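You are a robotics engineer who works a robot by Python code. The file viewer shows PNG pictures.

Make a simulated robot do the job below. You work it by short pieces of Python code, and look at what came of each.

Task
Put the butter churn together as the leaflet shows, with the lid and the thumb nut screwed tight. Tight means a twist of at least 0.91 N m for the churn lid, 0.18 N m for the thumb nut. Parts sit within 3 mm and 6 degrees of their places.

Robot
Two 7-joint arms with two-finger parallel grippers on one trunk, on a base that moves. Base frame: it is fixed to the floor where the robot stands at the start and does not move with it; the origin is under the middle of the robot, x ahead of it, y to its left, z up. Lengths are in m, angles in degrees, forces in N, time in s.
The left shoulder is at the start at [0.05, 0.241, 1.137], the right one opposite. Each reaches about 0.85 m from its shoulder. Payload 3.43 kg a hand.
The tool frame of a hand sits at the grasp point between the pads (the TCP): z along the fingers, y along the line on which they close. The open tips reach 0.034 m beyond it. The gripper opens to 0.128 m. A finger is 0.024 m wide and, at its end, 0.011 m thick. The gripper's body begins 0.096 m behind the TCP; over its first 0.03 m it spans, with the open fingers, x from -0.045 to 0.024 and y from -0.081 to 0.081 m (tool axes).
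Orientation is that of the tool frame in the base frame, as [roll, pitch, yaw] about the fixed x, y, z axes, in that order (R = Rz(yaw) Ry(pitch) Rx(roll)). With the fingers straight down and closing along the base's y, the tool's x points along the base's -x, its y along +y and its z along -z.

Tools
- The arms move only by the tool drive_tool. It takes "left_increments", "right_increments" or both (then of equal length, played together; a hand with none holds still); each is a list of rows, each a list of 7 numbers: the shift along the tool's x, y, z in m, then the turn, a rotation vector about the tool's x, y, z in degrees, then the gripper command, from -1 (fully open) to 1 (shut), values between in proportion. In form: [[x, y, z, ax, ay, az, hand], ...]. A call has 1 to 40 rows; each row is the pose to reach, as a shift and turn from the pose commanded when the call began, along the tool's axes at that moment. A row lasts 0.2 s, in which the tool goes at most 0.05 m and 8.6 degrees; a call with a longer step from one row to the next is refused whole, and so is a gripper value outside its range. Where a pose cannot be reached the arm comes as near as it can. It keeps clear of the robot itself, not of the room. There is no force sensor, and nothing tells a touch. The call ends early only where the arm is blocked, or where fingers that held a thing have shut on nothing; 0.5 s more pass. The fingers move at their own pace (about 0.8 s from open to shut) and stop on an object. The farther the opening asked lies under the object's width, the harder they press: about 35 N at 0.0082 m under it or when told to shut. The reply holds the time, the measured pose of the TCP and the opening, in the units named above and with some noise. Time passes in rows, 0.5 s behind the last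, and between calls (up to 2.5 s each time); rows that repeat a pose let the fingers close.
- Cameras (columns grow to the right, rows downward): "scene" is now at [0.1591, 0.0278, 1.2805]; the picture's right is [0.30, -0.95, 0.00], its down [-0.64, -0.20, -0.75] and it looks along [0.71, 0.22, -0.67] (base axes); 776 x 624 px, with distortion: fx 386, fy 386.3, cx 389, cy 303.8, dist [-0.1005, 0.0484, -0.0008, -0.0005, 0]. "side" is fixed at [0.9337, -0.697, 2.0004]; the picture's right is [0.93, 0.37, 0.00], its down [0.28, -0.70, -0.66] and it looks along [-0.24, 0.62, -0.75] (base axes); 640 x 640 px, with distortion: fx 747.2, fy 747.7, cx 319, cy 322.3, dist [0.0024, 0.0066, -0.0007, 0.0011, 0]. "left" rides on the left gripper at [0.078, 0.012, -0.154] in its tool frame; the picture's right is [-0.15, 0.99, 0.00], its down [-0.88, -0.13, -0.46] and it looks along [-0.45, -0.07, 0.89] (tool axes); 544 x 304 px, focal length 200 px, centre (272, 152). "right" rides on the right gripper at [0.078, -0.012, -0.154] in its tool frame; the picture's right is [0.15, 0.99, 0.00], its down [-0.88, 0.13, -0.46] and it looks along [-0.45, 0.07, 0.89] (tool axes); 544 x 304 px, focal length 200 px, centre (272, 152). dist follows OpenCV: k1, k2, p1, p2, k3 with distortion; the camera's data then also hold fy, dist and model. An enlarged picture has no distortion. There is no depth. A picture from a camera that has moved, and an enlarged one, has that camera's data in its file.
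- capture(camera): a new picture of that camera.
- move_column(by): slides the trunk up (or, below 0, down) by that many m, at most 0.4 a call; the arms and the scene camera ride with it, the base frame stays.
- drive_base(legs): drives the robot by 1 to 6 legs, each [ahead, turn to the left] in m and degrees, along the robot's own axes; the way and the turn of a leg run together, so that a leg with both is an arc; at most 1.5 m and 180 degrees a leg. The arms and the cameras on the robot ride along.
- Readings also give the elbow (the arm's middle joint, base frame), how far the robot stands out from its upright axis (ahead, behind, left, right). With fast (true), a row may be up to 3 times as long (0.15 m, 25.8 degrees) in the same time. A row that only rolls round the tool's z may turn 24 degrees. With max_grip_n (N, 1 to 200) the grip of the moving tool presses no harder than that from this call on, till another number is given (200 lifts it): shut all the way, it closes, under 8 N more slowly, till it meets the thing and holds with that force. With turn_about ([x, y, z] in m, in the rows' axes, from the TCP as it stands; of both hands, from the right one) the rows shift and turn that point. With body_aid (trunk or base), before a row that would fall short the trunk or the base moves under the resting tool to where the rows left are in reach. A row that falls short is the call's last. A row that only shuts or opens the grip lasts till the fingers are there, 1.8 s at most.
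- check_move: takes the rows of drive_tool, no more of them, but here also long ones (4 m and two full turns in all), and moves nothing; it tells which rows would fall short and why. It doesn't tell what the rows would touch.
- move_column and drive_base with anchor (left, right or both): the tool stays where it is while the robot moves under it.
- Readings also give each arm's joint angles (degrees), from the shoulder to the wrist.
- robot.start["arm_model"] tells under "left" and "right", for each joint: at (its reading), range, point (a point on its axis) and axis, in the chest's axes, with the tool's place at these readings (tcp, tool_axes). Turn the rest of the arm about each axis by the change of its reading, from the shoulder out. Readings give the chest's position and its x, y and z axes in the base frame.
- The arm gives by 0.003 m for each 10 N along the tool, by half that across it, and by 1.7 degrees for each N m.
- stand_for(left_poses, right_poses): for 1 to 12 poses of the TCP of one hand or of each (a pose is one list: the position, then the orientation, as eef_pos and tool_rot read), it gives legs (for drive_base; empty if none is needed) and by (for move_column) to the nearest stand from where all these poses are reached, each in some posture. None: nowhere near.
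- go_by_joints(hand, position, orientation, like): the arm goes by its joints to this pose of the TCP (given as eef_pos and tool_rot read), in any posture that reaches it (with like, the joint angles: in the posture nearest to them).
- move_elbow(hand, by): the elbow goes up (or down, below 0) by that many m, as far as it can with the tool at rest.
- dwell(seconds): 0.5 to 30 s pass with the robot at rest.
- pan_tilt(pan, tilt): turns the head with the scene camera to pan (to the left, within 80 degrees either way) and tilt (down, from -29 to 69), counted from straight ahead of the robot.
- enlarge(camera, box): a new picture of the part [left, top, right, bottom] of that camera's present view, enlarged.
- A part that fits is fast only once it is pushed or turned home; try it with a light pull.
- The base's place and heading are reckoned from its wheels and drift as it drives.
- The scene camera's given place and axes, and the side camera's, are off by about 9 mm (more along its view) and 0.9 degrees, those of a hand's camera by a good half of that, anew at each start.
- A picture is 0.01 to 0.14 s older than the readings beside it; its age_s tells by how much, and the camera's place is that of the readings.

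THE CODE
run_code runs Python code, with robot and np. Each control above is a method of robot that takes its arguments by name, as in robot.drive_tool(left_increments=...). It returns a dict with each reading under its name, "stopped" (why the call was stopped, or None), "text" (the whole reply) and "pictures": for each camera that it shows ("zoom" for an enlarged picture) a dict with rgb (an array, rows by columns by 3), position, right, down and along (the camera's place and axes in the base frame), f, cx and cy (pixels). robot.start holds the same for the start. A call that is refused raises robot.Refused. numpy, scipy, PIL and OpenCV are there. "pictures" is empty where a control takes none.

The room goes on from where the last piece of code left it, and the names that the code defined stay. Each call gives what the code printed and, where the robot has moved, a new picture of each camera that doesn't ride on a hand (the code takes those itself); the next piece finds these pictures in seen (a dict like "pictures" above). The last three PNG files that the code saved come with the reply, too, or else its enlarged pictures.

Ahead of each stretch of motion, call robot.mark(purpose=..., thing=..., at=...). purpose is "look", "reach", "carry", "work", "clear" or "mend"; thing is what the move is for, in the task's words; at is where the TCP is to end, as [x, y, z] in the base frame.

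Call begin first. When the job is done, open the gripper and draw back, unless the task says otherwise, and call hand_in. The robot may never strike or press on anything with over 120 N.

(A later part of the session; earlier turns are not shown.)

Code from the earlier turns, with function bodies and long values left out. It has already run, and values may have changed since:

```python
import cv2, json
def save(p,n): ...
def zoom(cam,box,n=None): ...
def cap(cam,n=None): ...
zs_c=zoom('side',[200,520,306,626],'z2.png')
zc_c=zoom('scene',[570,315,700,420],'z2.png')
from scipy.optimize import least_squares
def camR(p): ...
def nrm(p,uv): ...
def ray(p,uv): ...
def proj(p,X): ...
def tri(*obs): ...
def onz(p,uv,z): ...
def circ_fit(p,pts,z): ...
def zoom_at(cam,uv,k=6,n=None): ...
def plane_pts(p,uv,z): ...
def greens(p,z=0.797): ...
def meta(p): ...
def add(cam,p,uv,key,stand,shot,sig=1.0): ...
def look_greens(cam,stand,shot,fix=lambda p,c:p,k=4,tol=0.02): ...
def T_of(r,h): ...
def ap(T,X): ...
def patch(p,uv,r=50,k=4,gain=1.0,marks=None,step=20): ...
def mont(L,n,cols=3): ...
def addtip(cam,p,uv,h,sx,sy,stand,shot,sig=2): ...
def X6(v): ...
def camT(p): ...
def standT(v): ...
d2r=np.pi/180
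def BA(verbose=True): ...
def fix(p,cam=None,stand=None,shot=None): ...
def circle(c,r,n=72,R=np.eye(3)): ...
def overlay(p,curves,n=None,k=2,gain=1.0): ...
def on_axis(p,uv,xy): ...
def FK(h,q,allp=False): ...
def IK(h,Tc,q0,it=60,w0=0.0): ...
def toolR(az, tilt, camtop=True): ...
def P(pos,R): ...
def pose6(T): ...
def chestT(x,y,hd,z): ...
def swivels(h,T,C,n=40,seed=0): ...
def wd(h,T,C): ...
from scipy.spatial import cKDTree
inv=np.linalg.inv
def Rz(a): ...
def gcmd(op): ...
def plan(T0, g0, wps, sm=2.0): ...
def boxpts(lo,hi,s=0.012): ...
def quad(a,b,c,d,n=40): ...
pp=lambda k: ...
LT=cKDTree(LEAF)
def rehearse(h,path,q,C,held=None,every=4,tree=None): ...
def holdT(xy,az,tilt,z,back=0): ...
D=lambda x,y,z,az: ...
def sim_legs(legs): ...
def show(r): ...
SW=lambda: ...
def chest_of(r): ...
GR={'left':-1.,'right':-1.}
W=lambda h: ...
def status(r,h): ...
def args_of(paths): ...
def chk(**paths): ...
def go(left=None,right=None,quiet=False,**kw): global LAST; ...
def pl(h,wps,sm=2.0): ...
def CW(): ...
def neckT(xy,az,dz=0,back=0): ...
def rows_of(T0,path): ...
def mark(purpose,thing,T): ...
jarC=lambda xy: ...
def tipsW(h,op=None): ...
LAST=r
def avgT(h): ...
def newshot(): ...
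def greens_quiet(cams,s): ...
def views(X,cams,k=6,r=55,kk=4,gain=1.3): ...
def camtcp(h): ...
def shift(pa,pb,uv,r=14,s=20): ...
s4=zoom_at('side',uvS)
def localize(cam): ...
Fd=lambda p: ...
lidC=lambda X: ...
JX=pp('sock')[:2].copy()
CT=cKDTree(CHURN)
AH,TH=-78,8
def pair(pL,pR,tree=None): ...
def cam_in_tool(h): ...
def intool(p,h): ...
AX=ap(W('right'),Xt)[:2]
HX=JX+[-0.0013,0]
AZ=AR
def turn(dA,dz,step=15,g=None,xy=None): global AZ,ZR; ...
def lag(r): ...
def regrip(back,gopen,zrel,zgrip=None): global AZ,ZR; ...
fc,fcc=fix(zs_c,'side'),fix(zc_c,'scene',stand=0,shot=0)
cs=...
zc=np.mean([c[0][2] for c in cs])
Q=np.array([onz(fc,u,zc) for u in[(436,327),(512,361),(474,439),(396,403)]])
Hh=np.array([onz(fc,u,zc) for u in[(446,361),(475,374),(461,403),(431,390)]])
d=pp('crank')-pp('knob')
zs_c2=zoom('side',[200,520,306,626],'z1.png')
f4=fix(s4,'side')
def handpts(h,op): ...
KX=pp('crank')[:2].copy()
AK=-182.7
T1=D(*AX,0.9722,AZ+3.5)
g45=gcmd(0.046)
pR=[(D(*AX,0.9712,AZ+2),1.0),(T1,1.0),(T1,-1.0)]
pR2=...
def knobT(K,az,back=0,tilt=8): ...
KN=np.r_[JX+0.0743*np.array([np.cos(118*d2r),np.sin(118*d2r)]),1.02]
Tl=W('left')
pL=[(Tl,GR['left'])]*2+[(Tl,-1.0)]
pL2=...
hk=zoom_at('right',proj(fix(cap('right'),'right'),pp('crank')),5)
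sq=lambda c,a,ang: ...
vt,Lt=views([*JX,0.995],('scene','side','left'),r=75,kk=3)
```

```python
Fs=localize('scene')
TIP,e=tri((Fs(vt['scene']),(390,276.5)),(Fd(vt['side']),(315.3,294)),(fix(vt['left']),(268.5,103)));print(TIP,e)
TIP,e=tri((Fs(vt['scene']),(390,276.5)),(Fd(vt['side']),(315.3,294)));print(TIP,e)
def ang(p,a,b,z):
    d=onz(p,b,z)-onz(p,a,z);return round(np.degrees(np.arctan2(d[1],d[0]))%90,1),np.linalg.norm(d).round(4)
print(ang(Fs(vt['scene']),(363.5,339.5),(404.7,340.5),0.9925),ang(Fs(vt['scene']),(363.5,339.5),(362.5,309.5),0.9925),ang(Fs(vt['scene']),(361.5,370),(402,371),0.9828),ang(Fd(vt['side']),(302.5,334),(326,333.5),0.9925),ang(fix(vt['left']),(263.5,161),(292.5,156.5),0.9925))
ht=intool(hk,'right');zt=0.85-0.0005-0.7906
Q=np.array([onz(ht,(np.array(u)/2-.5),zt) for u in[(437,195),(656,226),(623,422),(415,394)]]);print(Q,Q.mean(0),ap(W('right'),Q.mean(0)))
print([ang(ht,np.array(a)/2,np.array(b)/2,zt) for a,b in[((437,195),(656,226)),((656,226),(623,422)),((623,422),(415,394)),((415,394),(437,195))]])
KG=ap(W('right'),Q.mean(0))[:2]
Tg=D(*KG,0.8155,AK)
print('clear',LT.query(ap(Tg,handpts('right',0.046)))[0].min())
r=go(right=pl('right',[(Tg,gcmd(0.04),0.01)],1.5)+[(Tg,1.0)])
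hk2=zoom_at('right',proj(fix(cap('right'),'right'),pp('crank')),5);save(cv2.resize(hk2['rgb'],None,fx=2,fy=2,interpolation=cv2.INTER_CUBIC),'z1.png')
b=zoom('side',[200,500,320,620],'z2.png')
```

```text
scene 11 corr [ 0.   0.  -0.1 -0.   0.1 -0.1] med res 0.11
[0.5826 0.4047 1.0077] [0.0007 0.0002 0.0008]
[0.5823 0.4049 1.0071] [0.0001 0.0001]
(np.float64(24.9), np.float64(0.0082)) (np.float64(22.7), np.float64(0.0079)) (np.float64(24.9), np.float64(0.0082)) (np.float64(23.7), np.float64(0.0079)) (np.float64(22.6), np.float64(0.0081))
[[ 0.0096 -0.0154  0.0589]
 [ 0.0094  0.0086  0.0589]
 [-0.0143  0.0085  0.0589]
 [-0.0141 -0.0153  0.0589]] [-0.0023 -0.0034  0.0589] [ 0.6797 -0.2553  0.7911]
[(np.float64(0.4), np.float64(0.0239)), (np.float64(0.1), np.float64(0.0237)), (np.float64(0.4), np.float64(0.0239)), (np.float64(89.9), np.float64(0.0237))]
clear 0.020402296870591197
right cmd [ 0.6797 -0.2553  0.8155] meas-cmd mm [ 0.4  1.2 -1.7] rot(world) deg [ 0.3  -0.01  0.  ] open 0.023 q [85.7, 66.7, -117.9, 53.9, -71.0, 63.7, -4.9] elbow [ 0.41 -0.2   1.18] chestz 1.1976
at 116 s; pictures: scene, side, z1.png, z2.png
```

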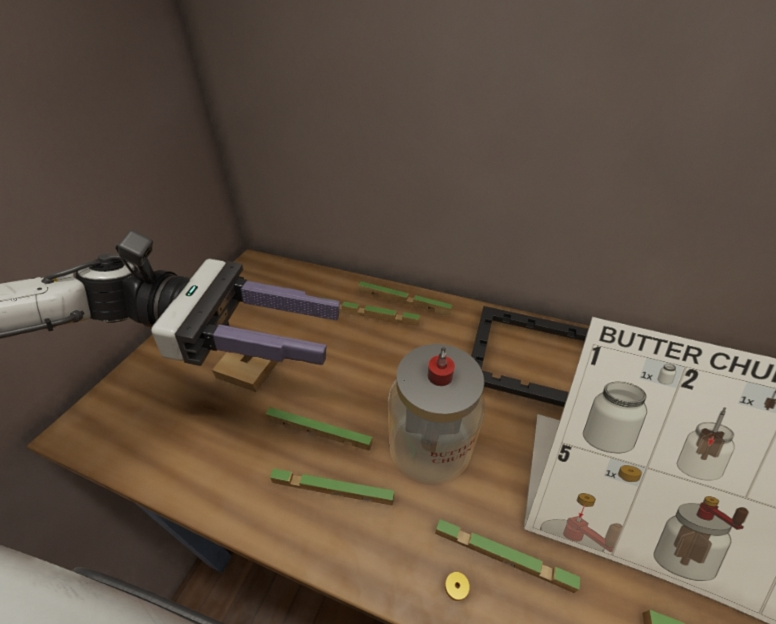

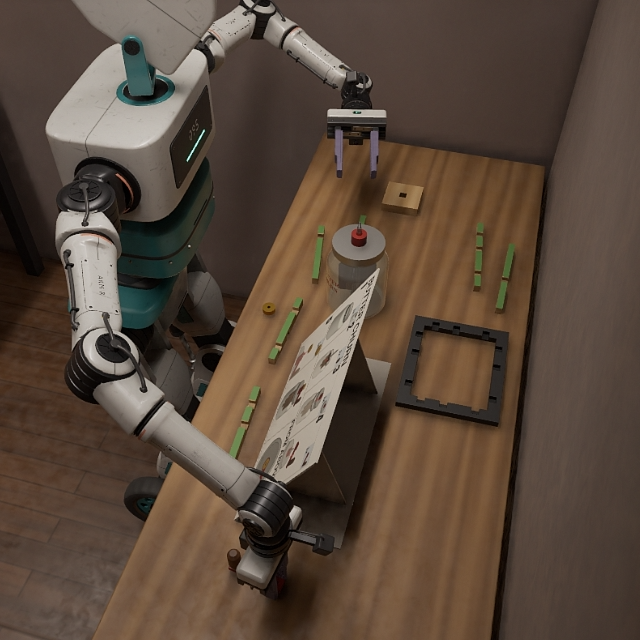

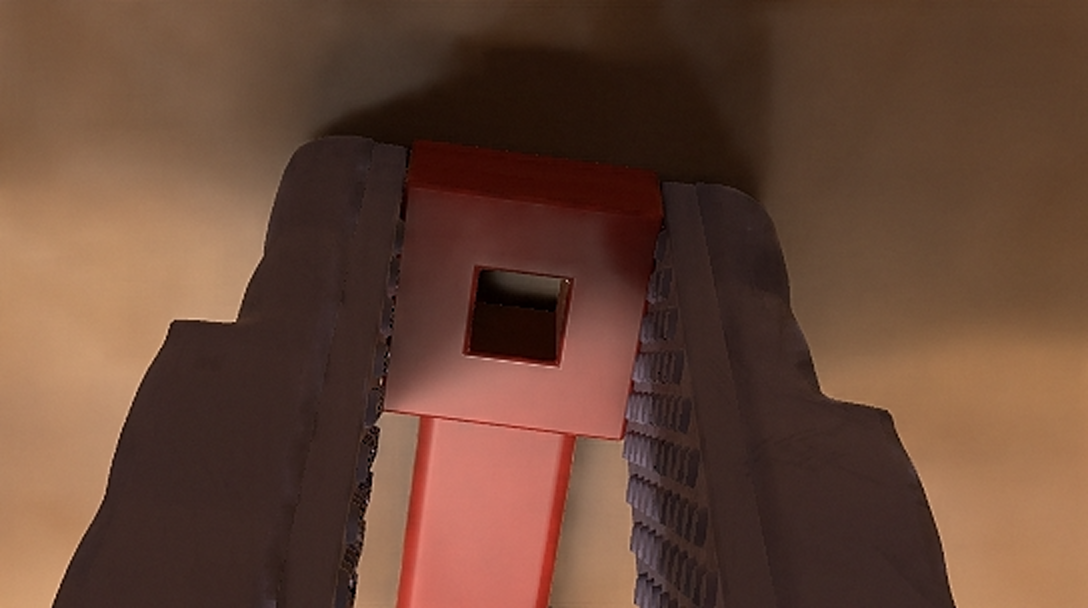

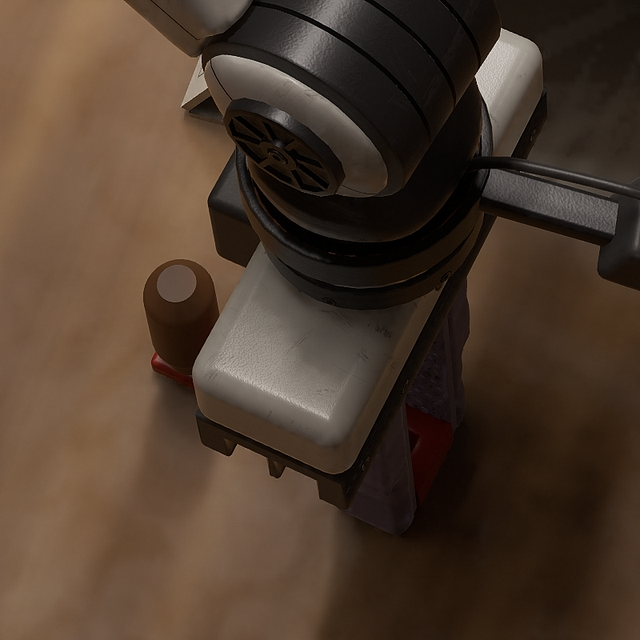

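```python
AC=-246.0
crankP=np.vstack([boxpts([-0.085,-0.012,0.024],[0.012,0.012,0.036]),boxpts([-0.086,-0.011,-0.023],[-0.063,0.011,0.03])])
pR=pl('right',[(D(KG[0],KG[1]-0.002,0.84,AK),None,0.012),(D(KG[0]-0.004,KG[1]-0.016,0.91,AK),None,0.03),(D(0.635,-0.265,0.99,AK),None,0.04),(D(0.585,-0.1,1.065,-195),None,0.045),(D(0.57,0.27,1.075,-238),None,0.045),(D(TIP[0],TIP[1]-0.012,1.068,AC),None,0.03),(D(*TIP[:2],1.048,AC),None,0.01)],2.5)
rehearse('right',pR,LAST['right_joint angles'],CW(),crankP,every=4)
cl=[min(CT.query(ap(T,crankP))[0].min(),cKDTree(ap(W('left'),handpts('left',0.06))).query(ap(T,np.vstack([crankP,handpts('right',0.024)])))[0].min()) for T,g in pR];print(np.round(cl[-14:],3))
assert min(LT.query(ap(T,np.vstack([crankP,handpts('right',0.024)])))[0].min() for T,g in pR)>0.018
t=robot.check_move(**args_of({'right':pR}))['text'];print(len(pR),t);assert 'every row' in t
mark('carry','crank',D(*TIP[:2],1.018,AC))
r=go(right=pR)
vt,Lt=views([*TIP[:2],1.012],('scene','side','left','right'),r=130,kk=2);mont(Lt,'z3.png',2)
```

```text
0 [ 0.68  -0.256  0.818] [  86.   67. -118.   54.  -72.   64.   -5.] err 0.0000 arm 0.052 hand 0.020 zmin 0.784 elbow [ 0.41 -0.2   1.18] held 0.066
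4 [ 0.676 -0.266  0.886] [  97.   72. -117.   59.  -77.   74.   -3.] err 0.0000 arm 0.088 hand 0.035 zmin 0.852 elbow [ 0.39 -0.22  1.2 ] held 0.078
8 [ 0.626 -0.233  1.003] [ 117.   85. -112.   82.  -88.   95.   11.] err 0.0000 arm 0.178 hand 0.065 zmin 0.969 elbow [ 0.33 -0.24  1.21] held 0.063
12 [ 0.585 -0.078  1.064] [ 123.   81. -107.  108.  -80.  103.   55.] err 0.0000 arm 0.234 hand 0.086 zmin 1.030 elbow [ 0.34 -0.24  1.23] held 0.084
16 [0.577 0.096 1.07 ] [ 120.   57. -106.  114.  -71.   92.  103.] err 0.0000 arm 0.236 hand 0.079 zmin 1.036 elbow [ 0.43 -0.17  1.29] held 0.077
20 [0.571 0.265 1.074] [ 118.   27. -104.  102.  -65.   85.  137.] err 0.0000 arm 0.235 hand 0.072 zmin 1.040 elbow [ 0.5  -0.03  1.33] held 0.070
24 [0.581 0.38  1.067] [ 115.    5. -104.   81.  -63.   84.  145.] err 0.0000 arm 0.241 hand 0.132 zmin 1.033 elbow [0.51 0.09 1.33] held 0.132
28 [0.582 0.405 1.048] [ 113.    1. -104.   76.  -64.   83.  146.] err 0.0000 arm 0.229 hand 0.151 zmin 1.014 elbow [0.51 0.11 1.31] held 0.151
[0.261 0.215 0.171 0.131 0.098 0.079 0.06  0.044 0.031 0.025 0.019 0.013 0.007 0.006]
29 every row is in reach
right cmd [0.5823 0.4049 1.048 ] meas-cmd mm [-0.3  0.9  1.7] rot(world) deg [0.1  0.26 0.2 ] open 0.023 q [113.8, 0.2, -105.9, 75.6, -62.5, 81.8, 145.1] elbow [0.5  0.12 1.32] chestz 1.1974
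scene [384.5 312.9]; side [321.4 318.9]; left [272.2 152.5]; right [271.6 153.5];
at 122 s; pictures: scene, side, z3.png
```

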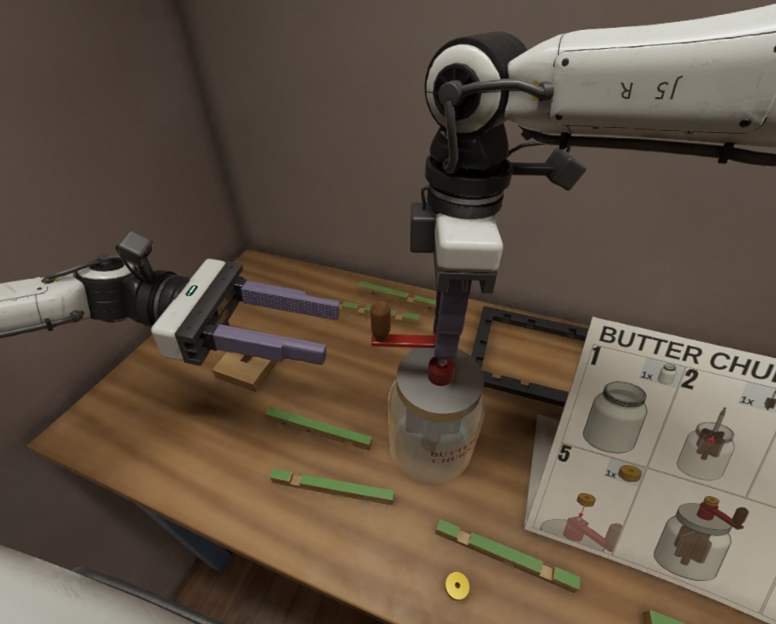

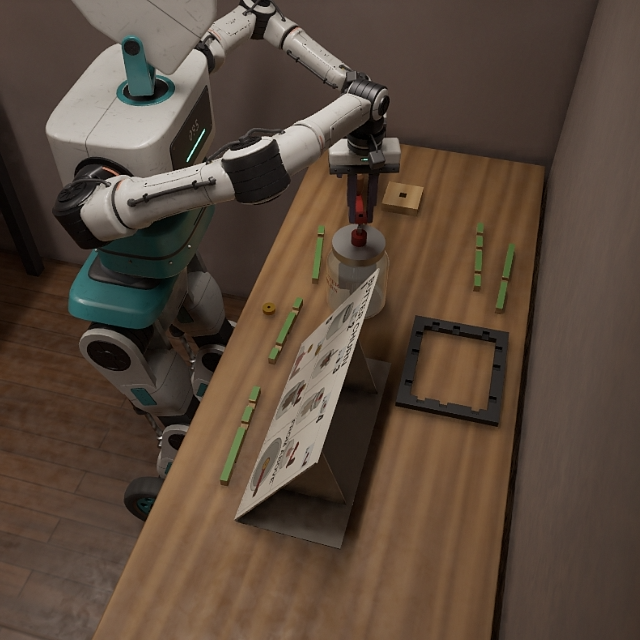

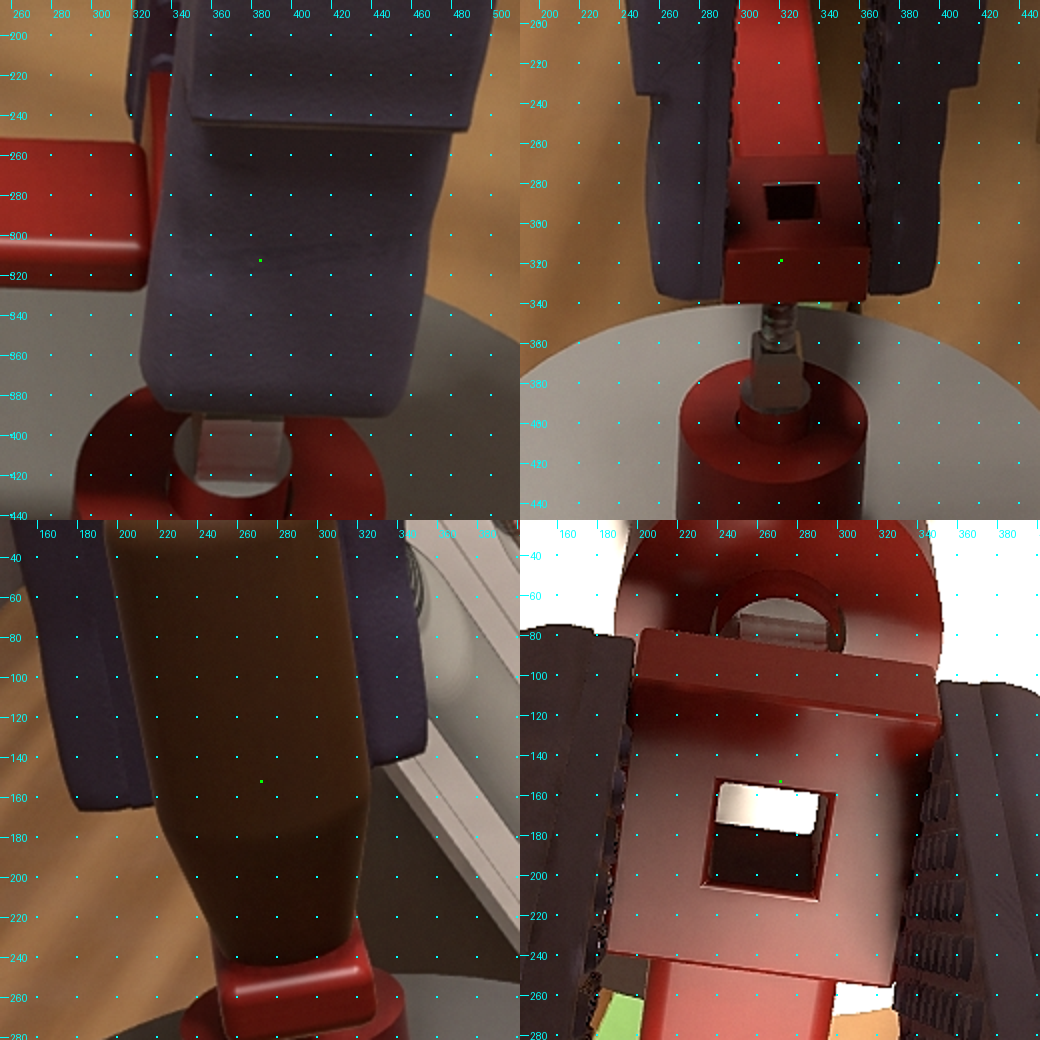

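```python
Fs=localize('scene');ht=intool(vt['right'],'right')
hubuv=np.array([(198.5,102),(352,121),(328,256),(184.5,238.5)])
def hubfit(x): return (proj(ht,sq(x[:3],0.0119,x[3])[[3,0,1,2]])-hubuv).ravel()
so=least_squares(hubfit,[0,0,0.024,0],x_scale=[1e-3]*3+[1]);print('hub in tool',so.x,so.fun.round(1))
for z in(0.0235,0.0245): print(z,onz(ht,(266,181.5),z))
for zz in(0.065,0.066,0.067):
    c,e=circ_fit(ht,[(241,77),(252,66),(271,62),(290,68),(299,79)],zz);c2,e2=circ_fit(ht,[(189,75),(191,55),(197,35),(345,40),(351,60),(353,80)],zz+0.006);print(zz,c,c2, onz(ht,(273,62),zz)-[0.006,0,0])
for z in(1.0235,1.0245,1.0255): print('side',z,onz(Fd(vt['side']),(325.5,289),z)[:2]-TIP[:2])
Tc=W('right');
fing=lambda T:ap(T,[[sx*0.0118,sy*0.0122,z] for sx in(1,-1) for sy in(1,-1) for z in(0.034,0.024)]+[[sx*0.0118,sy*0.023,z] for sx in(1,-1) for sy in(1,-1) for z in(0.03,0.02,0.01)])
overlay(Fs(vt['scene']),[fing(Tc),circle([*TIP[:2],0.9828],0.006,24),ap(Tc,[[-0.0743,0,0.024-0.0463]])],'z1.png',gain=1.6)
```

```text
scene 9 corr [ 0.1 -0.  -0.1 -0.   0.1 -0.1] med res 0.12
hub in tool [ 0.0006  0.      0.024  -0.4714] [ 0.2  0.2 -0.1  0.3  0.6 -0.5 -0.7 -0. ]
0.0235 [0.0009 0.0001 0.0235]
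0.0245 [0.0004 0.0001 0.0245]
0.065 [0.0001 0.0005 0.0063] [0.0017 0.0004 0.0158] [0.0003 0.0003 0.065 ]
0.066 [-0.0003  0.0005  0.0063] [0.0014 0.0005 0.0159] [-0.      0.0003  0.066 ]
0.067 [-0.0007  0.0006  0.0063] [0.001  0.0005 0.016 ] [-0.0004  0.0004  0.067 ]
side 1.0235 [0.0003 0.002 ]
side 1.0245 [0.0006 0.0009]
side 1.0255 [ 0.001  -0.0003]
at 122 s; pictures: z1.png
```

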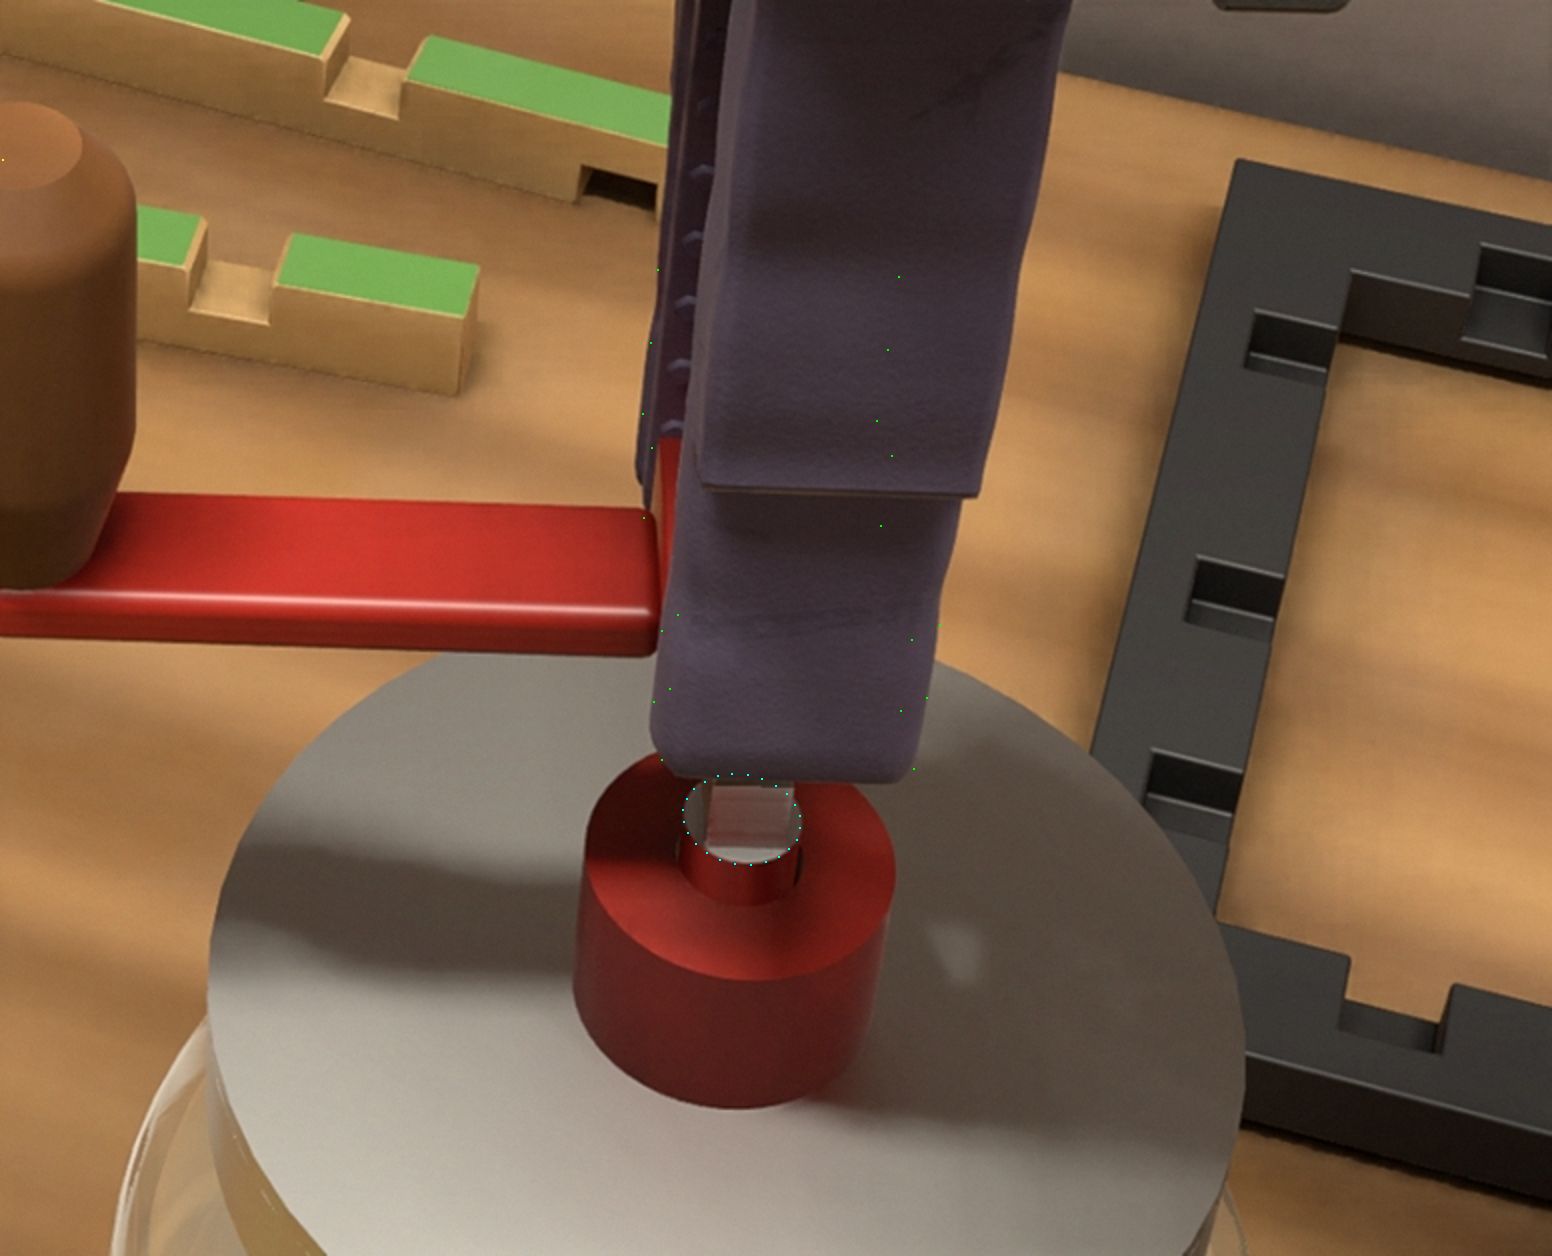

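```python
CX=TIP[:2]+[-0.0007,0.00045]
r=go(right=pl('right',[(D(*CX,1.043,AC),None,0.004),(D(*CX,1.0305,AC),None,0.004)],1.5))
vt,Lt=views([*TIP[:2],1.007],('side','right'),r=90,kk=3,gain=1.6);mont(Lt,'z3.png',2)
```

```text
right cmd [0.5816 0.4054 1.0305] meas-cmd mm [-0.3 -0.4 -0.4] rot(world) deg [0.1  0.26 0.3 ] open 0.023 q [112.4, 0.2, -107.0, 76.6, -63.7, 79.8, 145.8] elbow [0.51 0.11 1.31] chestz 1.1974
side [320.8 318.2]; right [273.  152.7];
at 124 s; pictures: scene, side, z3.png
```

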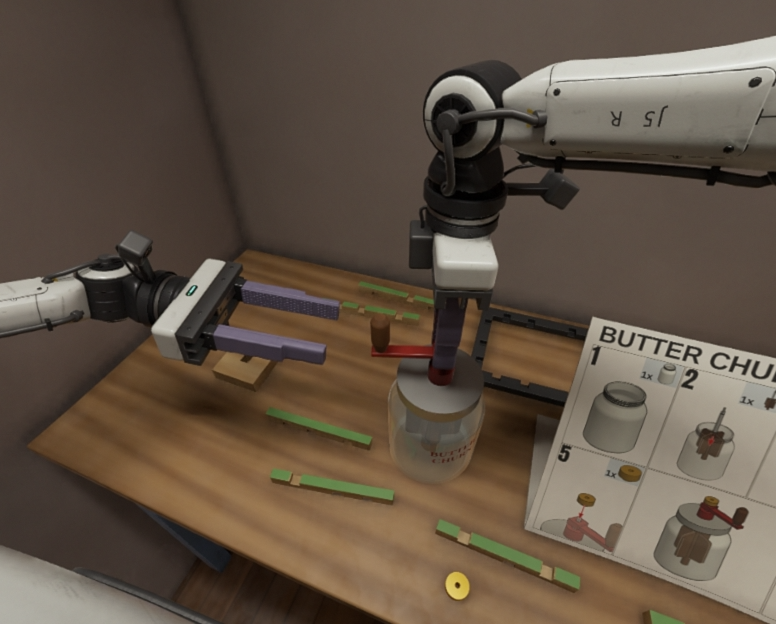

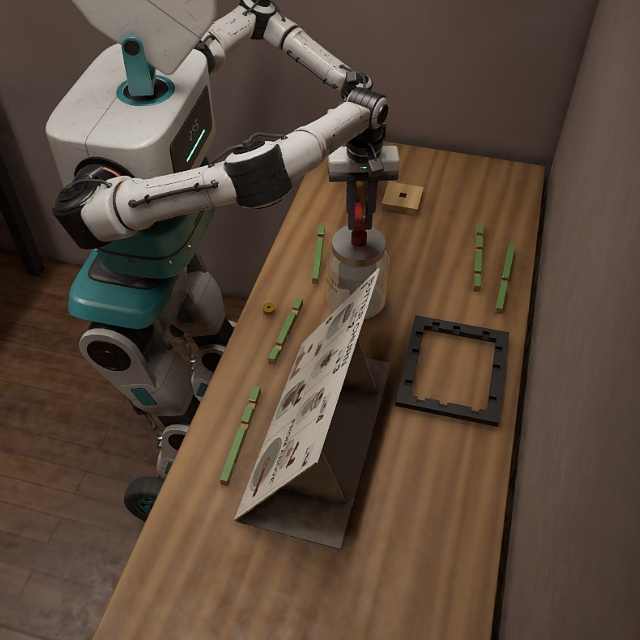

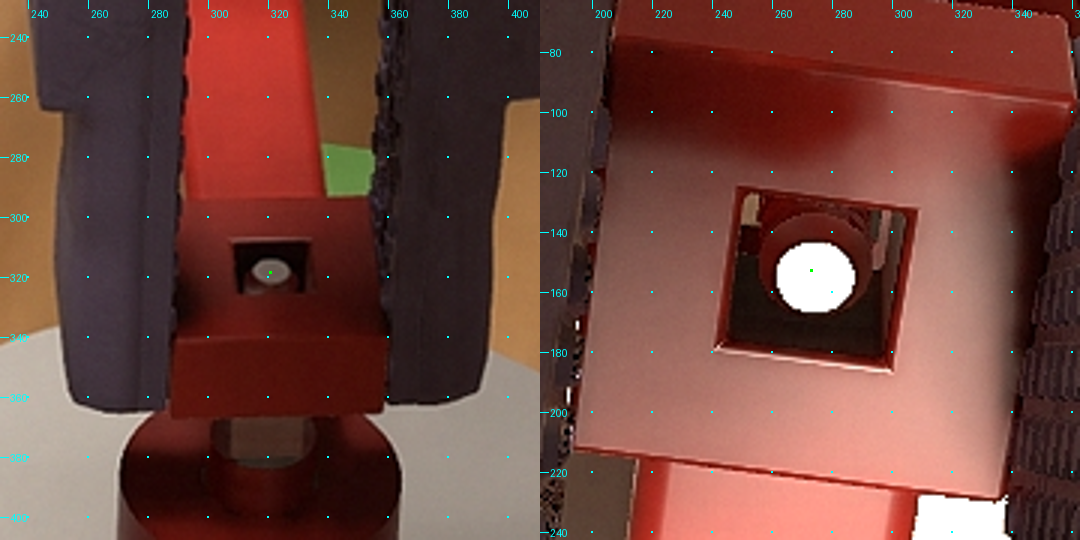

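```python
mark('work','crank',D(*CX,1.018,AC))
CX=CX+[0.0001,-0.0002]
k0=vt['side'];uvK=proj(fix(cap('side'),'side'),[*TIP[:2],1.007])
r=go(right=pl('right',[(D(*CX,1.0125,AC),None,0.0025)],1.5));camtcp('right')
vt,Lt=views([*TIP[:2],1.007],('side','right'),r=90,kk=3,gain=1.6);mont(Lt,'z3.png',2);k1=vt['side']
print('crank front edge',shift(k0,k1,(355,350),16,40))
```

```text
right cmd [0.5817 0.4052 1.0125] meas-cmd mm [0.5 0.  5.7] rot(world) deg [ 0.22 -0.01  0.2 ] open 0.023 q [111.2, 0.0, -107.8, 76.9, -64.7, 78.5, 146.2] elbow [0.51 0.11 1.31] chestz 1.1983
right cam-cmd [0.2 0.5 4.5] fk-cmd [1.4 1.5 6.3]
side [320.8 318.2]; right [270.5 152.4]; 
crank front edge [ 5.75 28.79  0.9 ]
at 126 s; pictures: scene, side, z3.png
```

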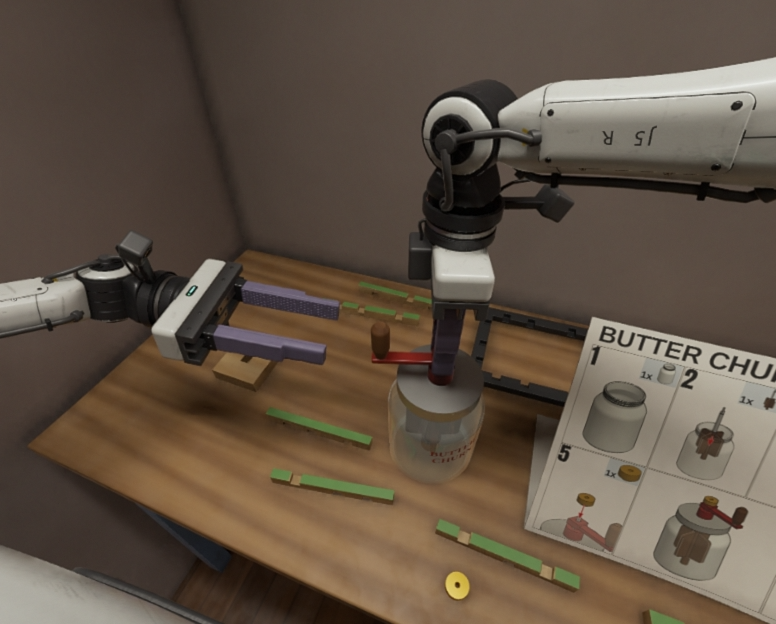

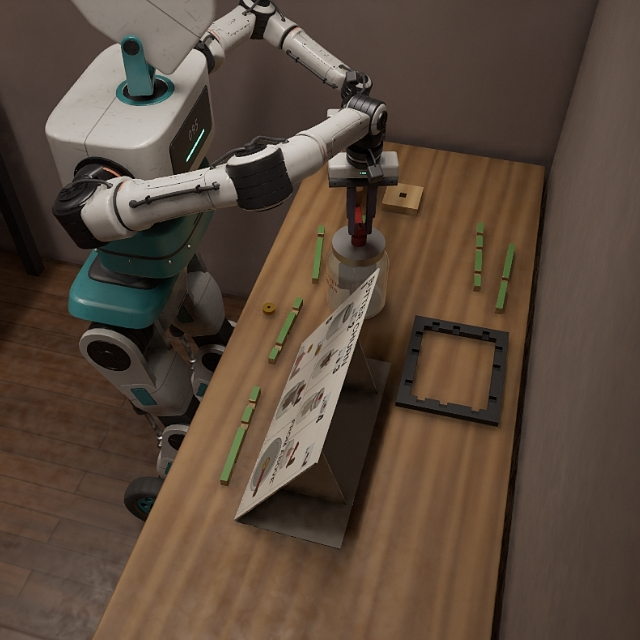

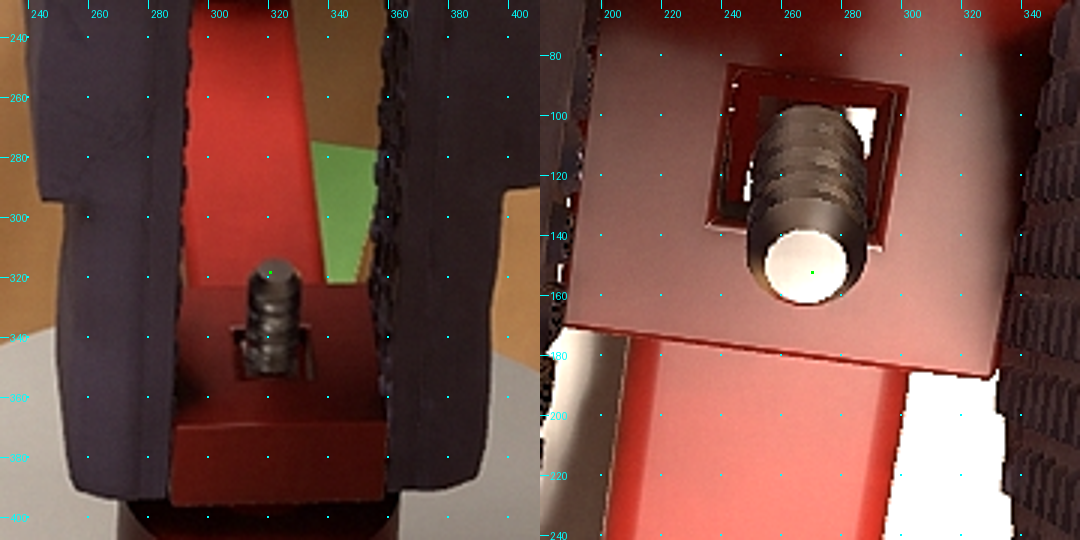

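```python
ak=114.4
Kp=np.r_[TIP[:2]+0.0743*np.array([np.cos(ak*d2r),np.sin(ak*d2r)]),1.0405]
vk,Lk=views(Kp,('scene','left'),r=90,kk=3,gain=1.6);mont(Lk,'z3.png',2)
```

```text
scene [390.1 314. ]; left [272.3 152.6];
at 126 s; pictures: z3.png
```

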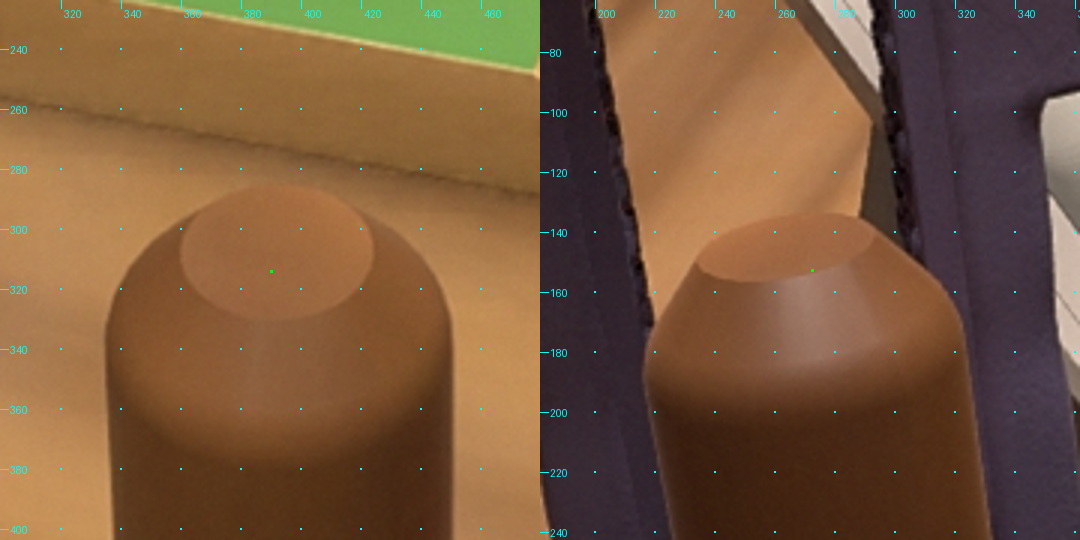

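```python
Kt,e=tri((fix(vk['scene']),(392,307.5)),(fix(vk['left']),(263,145)));print(Kt,e,Kt-Kp)
o,d=ray(intool(vk['left'],'left'),(263,145));Kl=ap(inv(W('left')),Kt);Kl2=o+d*(Kl[2]-o[2])/d[2];print(Kl,Kl2)
KN=ap(W('left'),Kl2);KN[2]=1.019
Tk=knobT(KN,-68)
mark('reach','crank',Tk)
pL=pl('left',[(knobT(KN,-68,0.025),gcmd(0.046),0.018),(Tk,gcmd(0.036),0.01)],2)
pR=pl('right',[(D(*CX,1.0165,AC),None,0.001)],1.5)
r=go(left=pL,right=pR)
r=go(left=[(Tk,1.0)],max_grip_n=20)
vk,Lk=views(Kp,('scene','left'),r=90,kk=3,gain=1.6);vt,Lt=views([*TIP[:2],1.007],('side','right'),r=90,kk=3,gain=1.6);mont(Lk+Lt,'z3.png',2)
```

```text
[0.5529 0.4727 1.0418] [0.0006 0.0006] [0.0013 0.0001 0.0013]
[ 0.0216 -0.0037  0.0873] [ 0.0218 -0.003   0.0873]
left cmd [0.5449 0.4908 1.0218] meas-cmd mm [-0.  -0.1 -1. ] rot(world) deg [ 0.04 -0.1  -0.11] open 0.0357 q [50.7, 72.7, -71.4, 109.9, -12.9, 39.7, -102.4] elbow [0.19 0.83 1.13] chestz 1.1981
right cmd [0.5817 0.4052 1.0165] meas-cmd mm [ 0.2 -0.3  1.7] rot(world) deg [0.27 0.12 0.2 ] open 0.023 q [111.3, 0.1, -107.8, 77.1, -64.6, 78.5, 146.2] elbow [0.51 0.11 1.31] chestz 1.1981
left cmd [0.5449 0.4908 1.0218] meas-cmd mm [-0.5 -0.3 -0.7] rot(world) deg [-0.14 -0.19 -0.01] open 0.0211 q [50.6, 72.8, -71.3, 110.2, -12.8, 39.4, -102.5] elbow [0.19 0.83 1.13] chestz 1.1981
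scene [389.9 313.7]; left [272.1 152. ]; 
side [320.8 318.2]; right [271.8 152.5];
at 129 s; pictures: scene, side, z3.png
```

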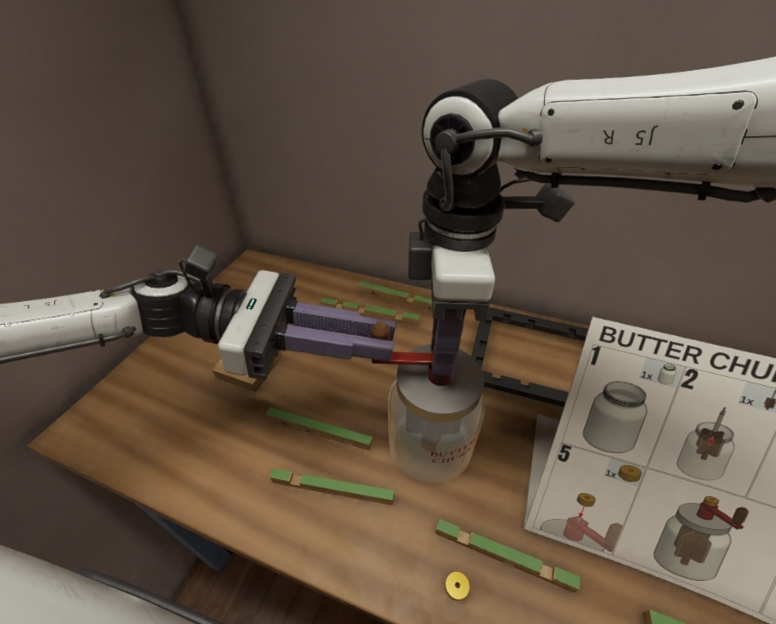

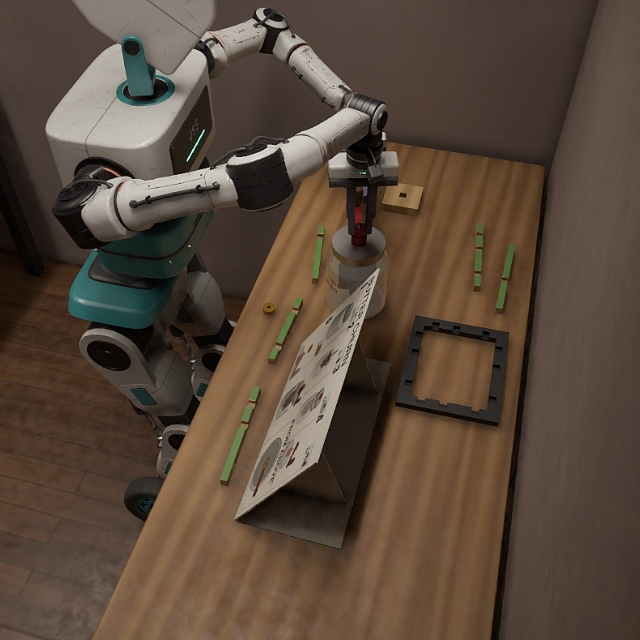

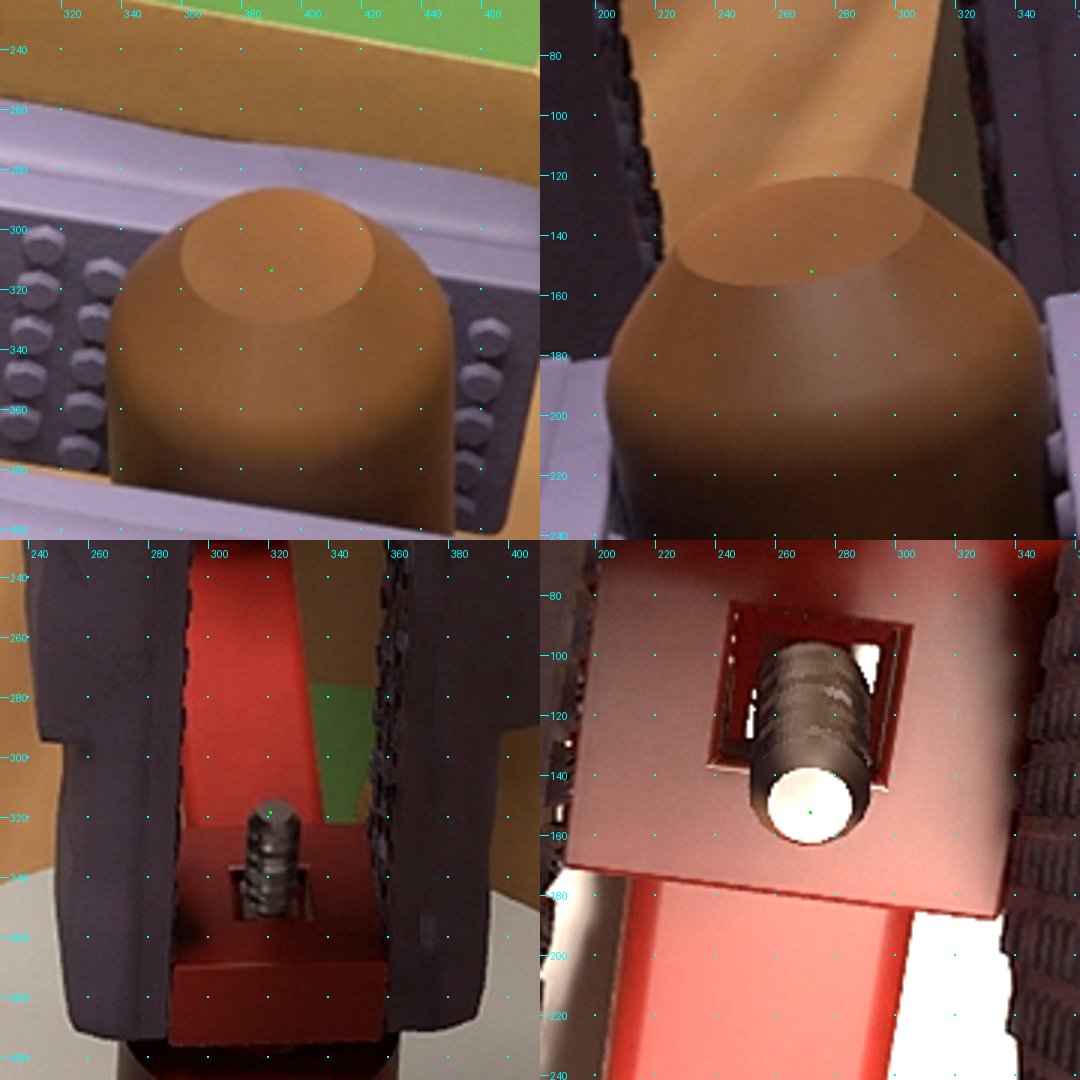

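```python
NX=pp('nut')[:2].copy();print(pp('nut'))
T1=D(*CX,1.018,AC);g5=gcmd(0.05)
pR=[(T1,1.0),(T1,gcmd(0.042))]
pR2=plan(T1,gcmd(0.042),[(D(*CX,1.062,AC),None,0.02),(D(0.53,0.345,1.06,-205),g5),(D(0.44,0.30,0.97,-145),),(D(*NX,0.86,-92),),(D(*NX,0.848,-90),None,0.012)],2.5)
HL=cKDTree(ap(W('left'),handpts('left',0.021)))
def clr(path,extra=None):
    print('churn',np.round([CT.query(ap(T,handpts('right',0.064*(1-g))))[0].min() for T,g in path],3))
    print('left',np.round([HL.query(ap(T,handpts('right',0.064*(1-g))))[0].min() for T,g in path],3))
clr(pR2);rehearse('right',pR2,LAST['right_joint angles'],CW(),every=5)
t=robot.check_move(**args_of({'right':pR+pR2}))['text'];print(len(pR2),t)
assert 'every row' in t and min(CT.query(ap(T,handpts('right',0.064*(1-g))))[0].min() for T,g in pR2[4:])>0.02
mark('reach','thumb nut',D(*NX,0.818,-90))
r=go(right=pR+pR2);status(r,'left')
vn,Ln=views(pp('nut'),('right',),r=90,kk=3,gain=0.9)
vt,Lt=views([*TIP[:2],0.995],('scene','side'),r=90,kk=3,gain=1.4);mont(Ln+Lt,'z3.png',3)
```

```text
[0.4176 0.3011 0.795 ]
churn [0.005 0.015 0.019 0.021 0.02  0.02  0.027 0.036 0.046 0.05  0.043 0.043 0.052 0.067 0.085 0.1   0.106 0.103 0.099 0.097 0.09  0.08  0.075 0.073
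 0.073 0.073]
left [0.045 0.045 0.046 0.046 0.048 0.052 0.054 0.059 0.066 0.072 0.079 0.086 0.098 0.11  0.12  0.118 0.108 0.101 0.095 0.09  0.091 0.099 0.111 0.119
 0.122 0.123]
0 [0.582 0.405 1.022] [ 112.    0. -108.   77.  -64.   79.  147.] err 0.0000 arm 0.211 hand 0.142 zmin 0.988 elbow [0.52 0.12 1.31] 
5 [0.559 0.378 1.061] [ 115.    6. -103.   86.  -64.   83.  132.] err 0.0000 arm 0.243 hand 0.140 zmin 1.027 elbow [0.51 0.08 1.33] 
10 [0.506 0.333 1.036] [ 113.   15. -100.  106.  -70.   81.  106.] err 0.0000 arm 0.238 hand 0.125 zmin 1.002 elbow [0.52 0.04 1.31] 
15 [0.449 0.305 0.978] [ 107.   18. -102.  121.  -79.   76.   81.] err 0.0000 arm 0.227 hand 0.123 zmin 0.944 elbow [0.53 0.02 1.28] 
20 [0.426 0.301 0.902] [  98.   15. -110.  124.  -93.   71.   50.] err 0.0000 arm 0.193 hand 0.105 zmin 0.868 elbow [0.54 0.04 1.24] 
25 [0.418 0.301 0.848] [  93.   12. -116.  122. -101.   67.   31.] err 0.0000 arm 0.169 hand 0.088 zmin 0.814 elbow [0.54 0.06 1.21] 
26 every row is in reach
right cmd [0.4176 0.3011 0.848 ] meas-cmd mm [-0.6  1.8 -0.3] rot(world) deg [0.2 0.1 0. ] open 0.0501 q [93.2, 11.6, -116.1, 121.7, -101.3, 66.6, 31.1] elbow [0.54 0.05 1.2 ] chestz 1.1976
left cmd [0.5449 0.4908 1.0218] meas-cmd mm [ 0.2  0.1 -0.7] rot(world) deg [ 0.02 -0.05 -0.1 ] open 0.0211 q [50.7, 72.7, -71.3, 110.0, -12.9, 39.6, -102.3] elbow [0.19 0.83 1.13] chestz 1.1976
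right [271.4 152.6]; 
scene [384.9 309.4]; side [319.3 321.7];
at 135 s; pictures: scene, side, z3.png
```

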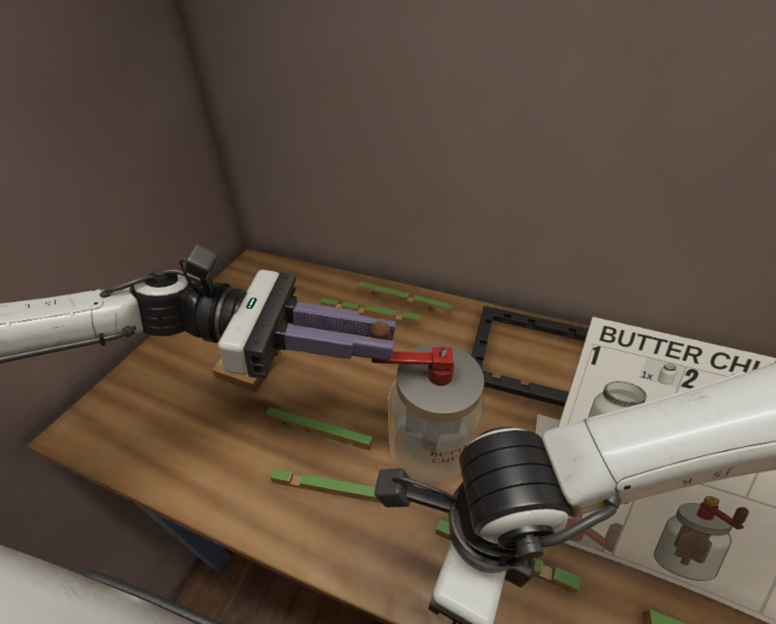

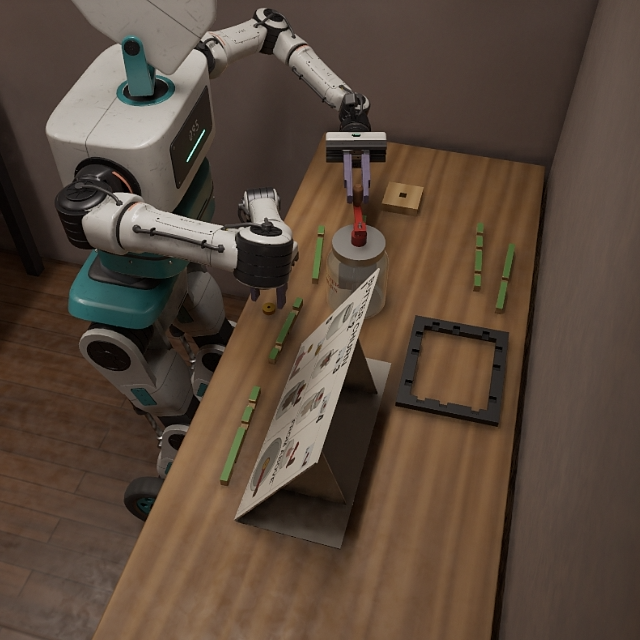

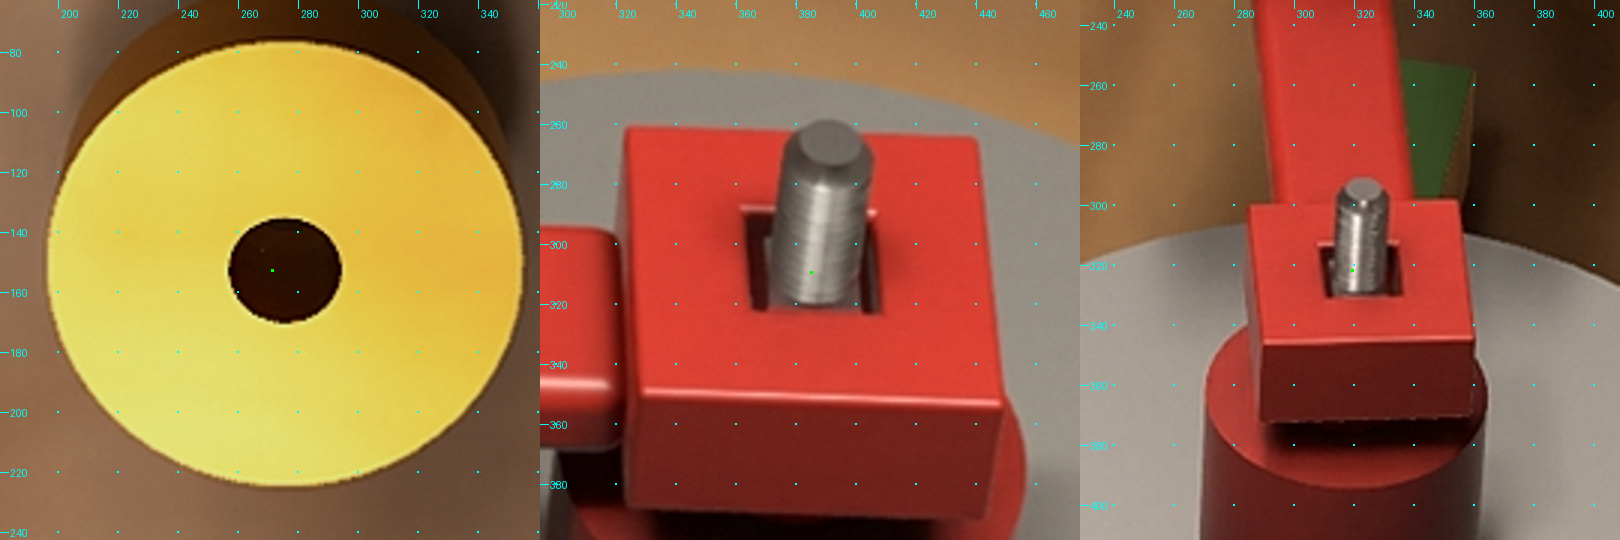

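```python
Fs=localize('scene')
TIP,e=tri((Fs(vt['scene']),(390.8,266)),(Fd(vt['side']),(323,294.3)));print(TIP,e)
ht=intool(vn['right'],'right');Xt=onz(ht,(275.6,152.8),0.848-0.0003-0.795);NG=ap(W('right'),Xt)[:2];print(Xt,NG)
print(circ_fit(ht,[(196.3,150),(355,150),(276,76.3),(276,224.7)],Xt[2]))
Tg=D(*NG,0.8175,-90)
r=go(right=pl('right',[(Tg,gcmd(0.042),0.01)],1.5)+[(Tg,1.0)],max_grip_n=200)
vn,Ln=views(pp('nut'),('right','side'),r=130,kk=3,gain=1.2);mont(Ln,'z3.png')
```

```text
scene 9 corr [ 0.  -0.1 -0.1 -0.2  0.1 -0. ] med res 0.13
[0.583  0.4051 1.0072] [0. 0.]
[-0.0006 -0.0004  0.0527] [0.4171 0.3005]
(array([-0.0006, -0.0004,  0.0141]), np.float64(2.2478161061352878e-05))
right cmd [0.4171 0.3005 0.8175] meas-cmd mm [1.3 0.8 0.3] rot(world) deg [0.2 0.1 0. ] open 0.0269 q [89.5, 10.8, -119.0, 119.1, -105.5, 64.9, 31.4] elbow [0.54 0.06 1.18] chestz 1.1976
right [273.  153.6]; side [321.6 319.4];
at 138 s; pictures: scene, side, z3.png
```

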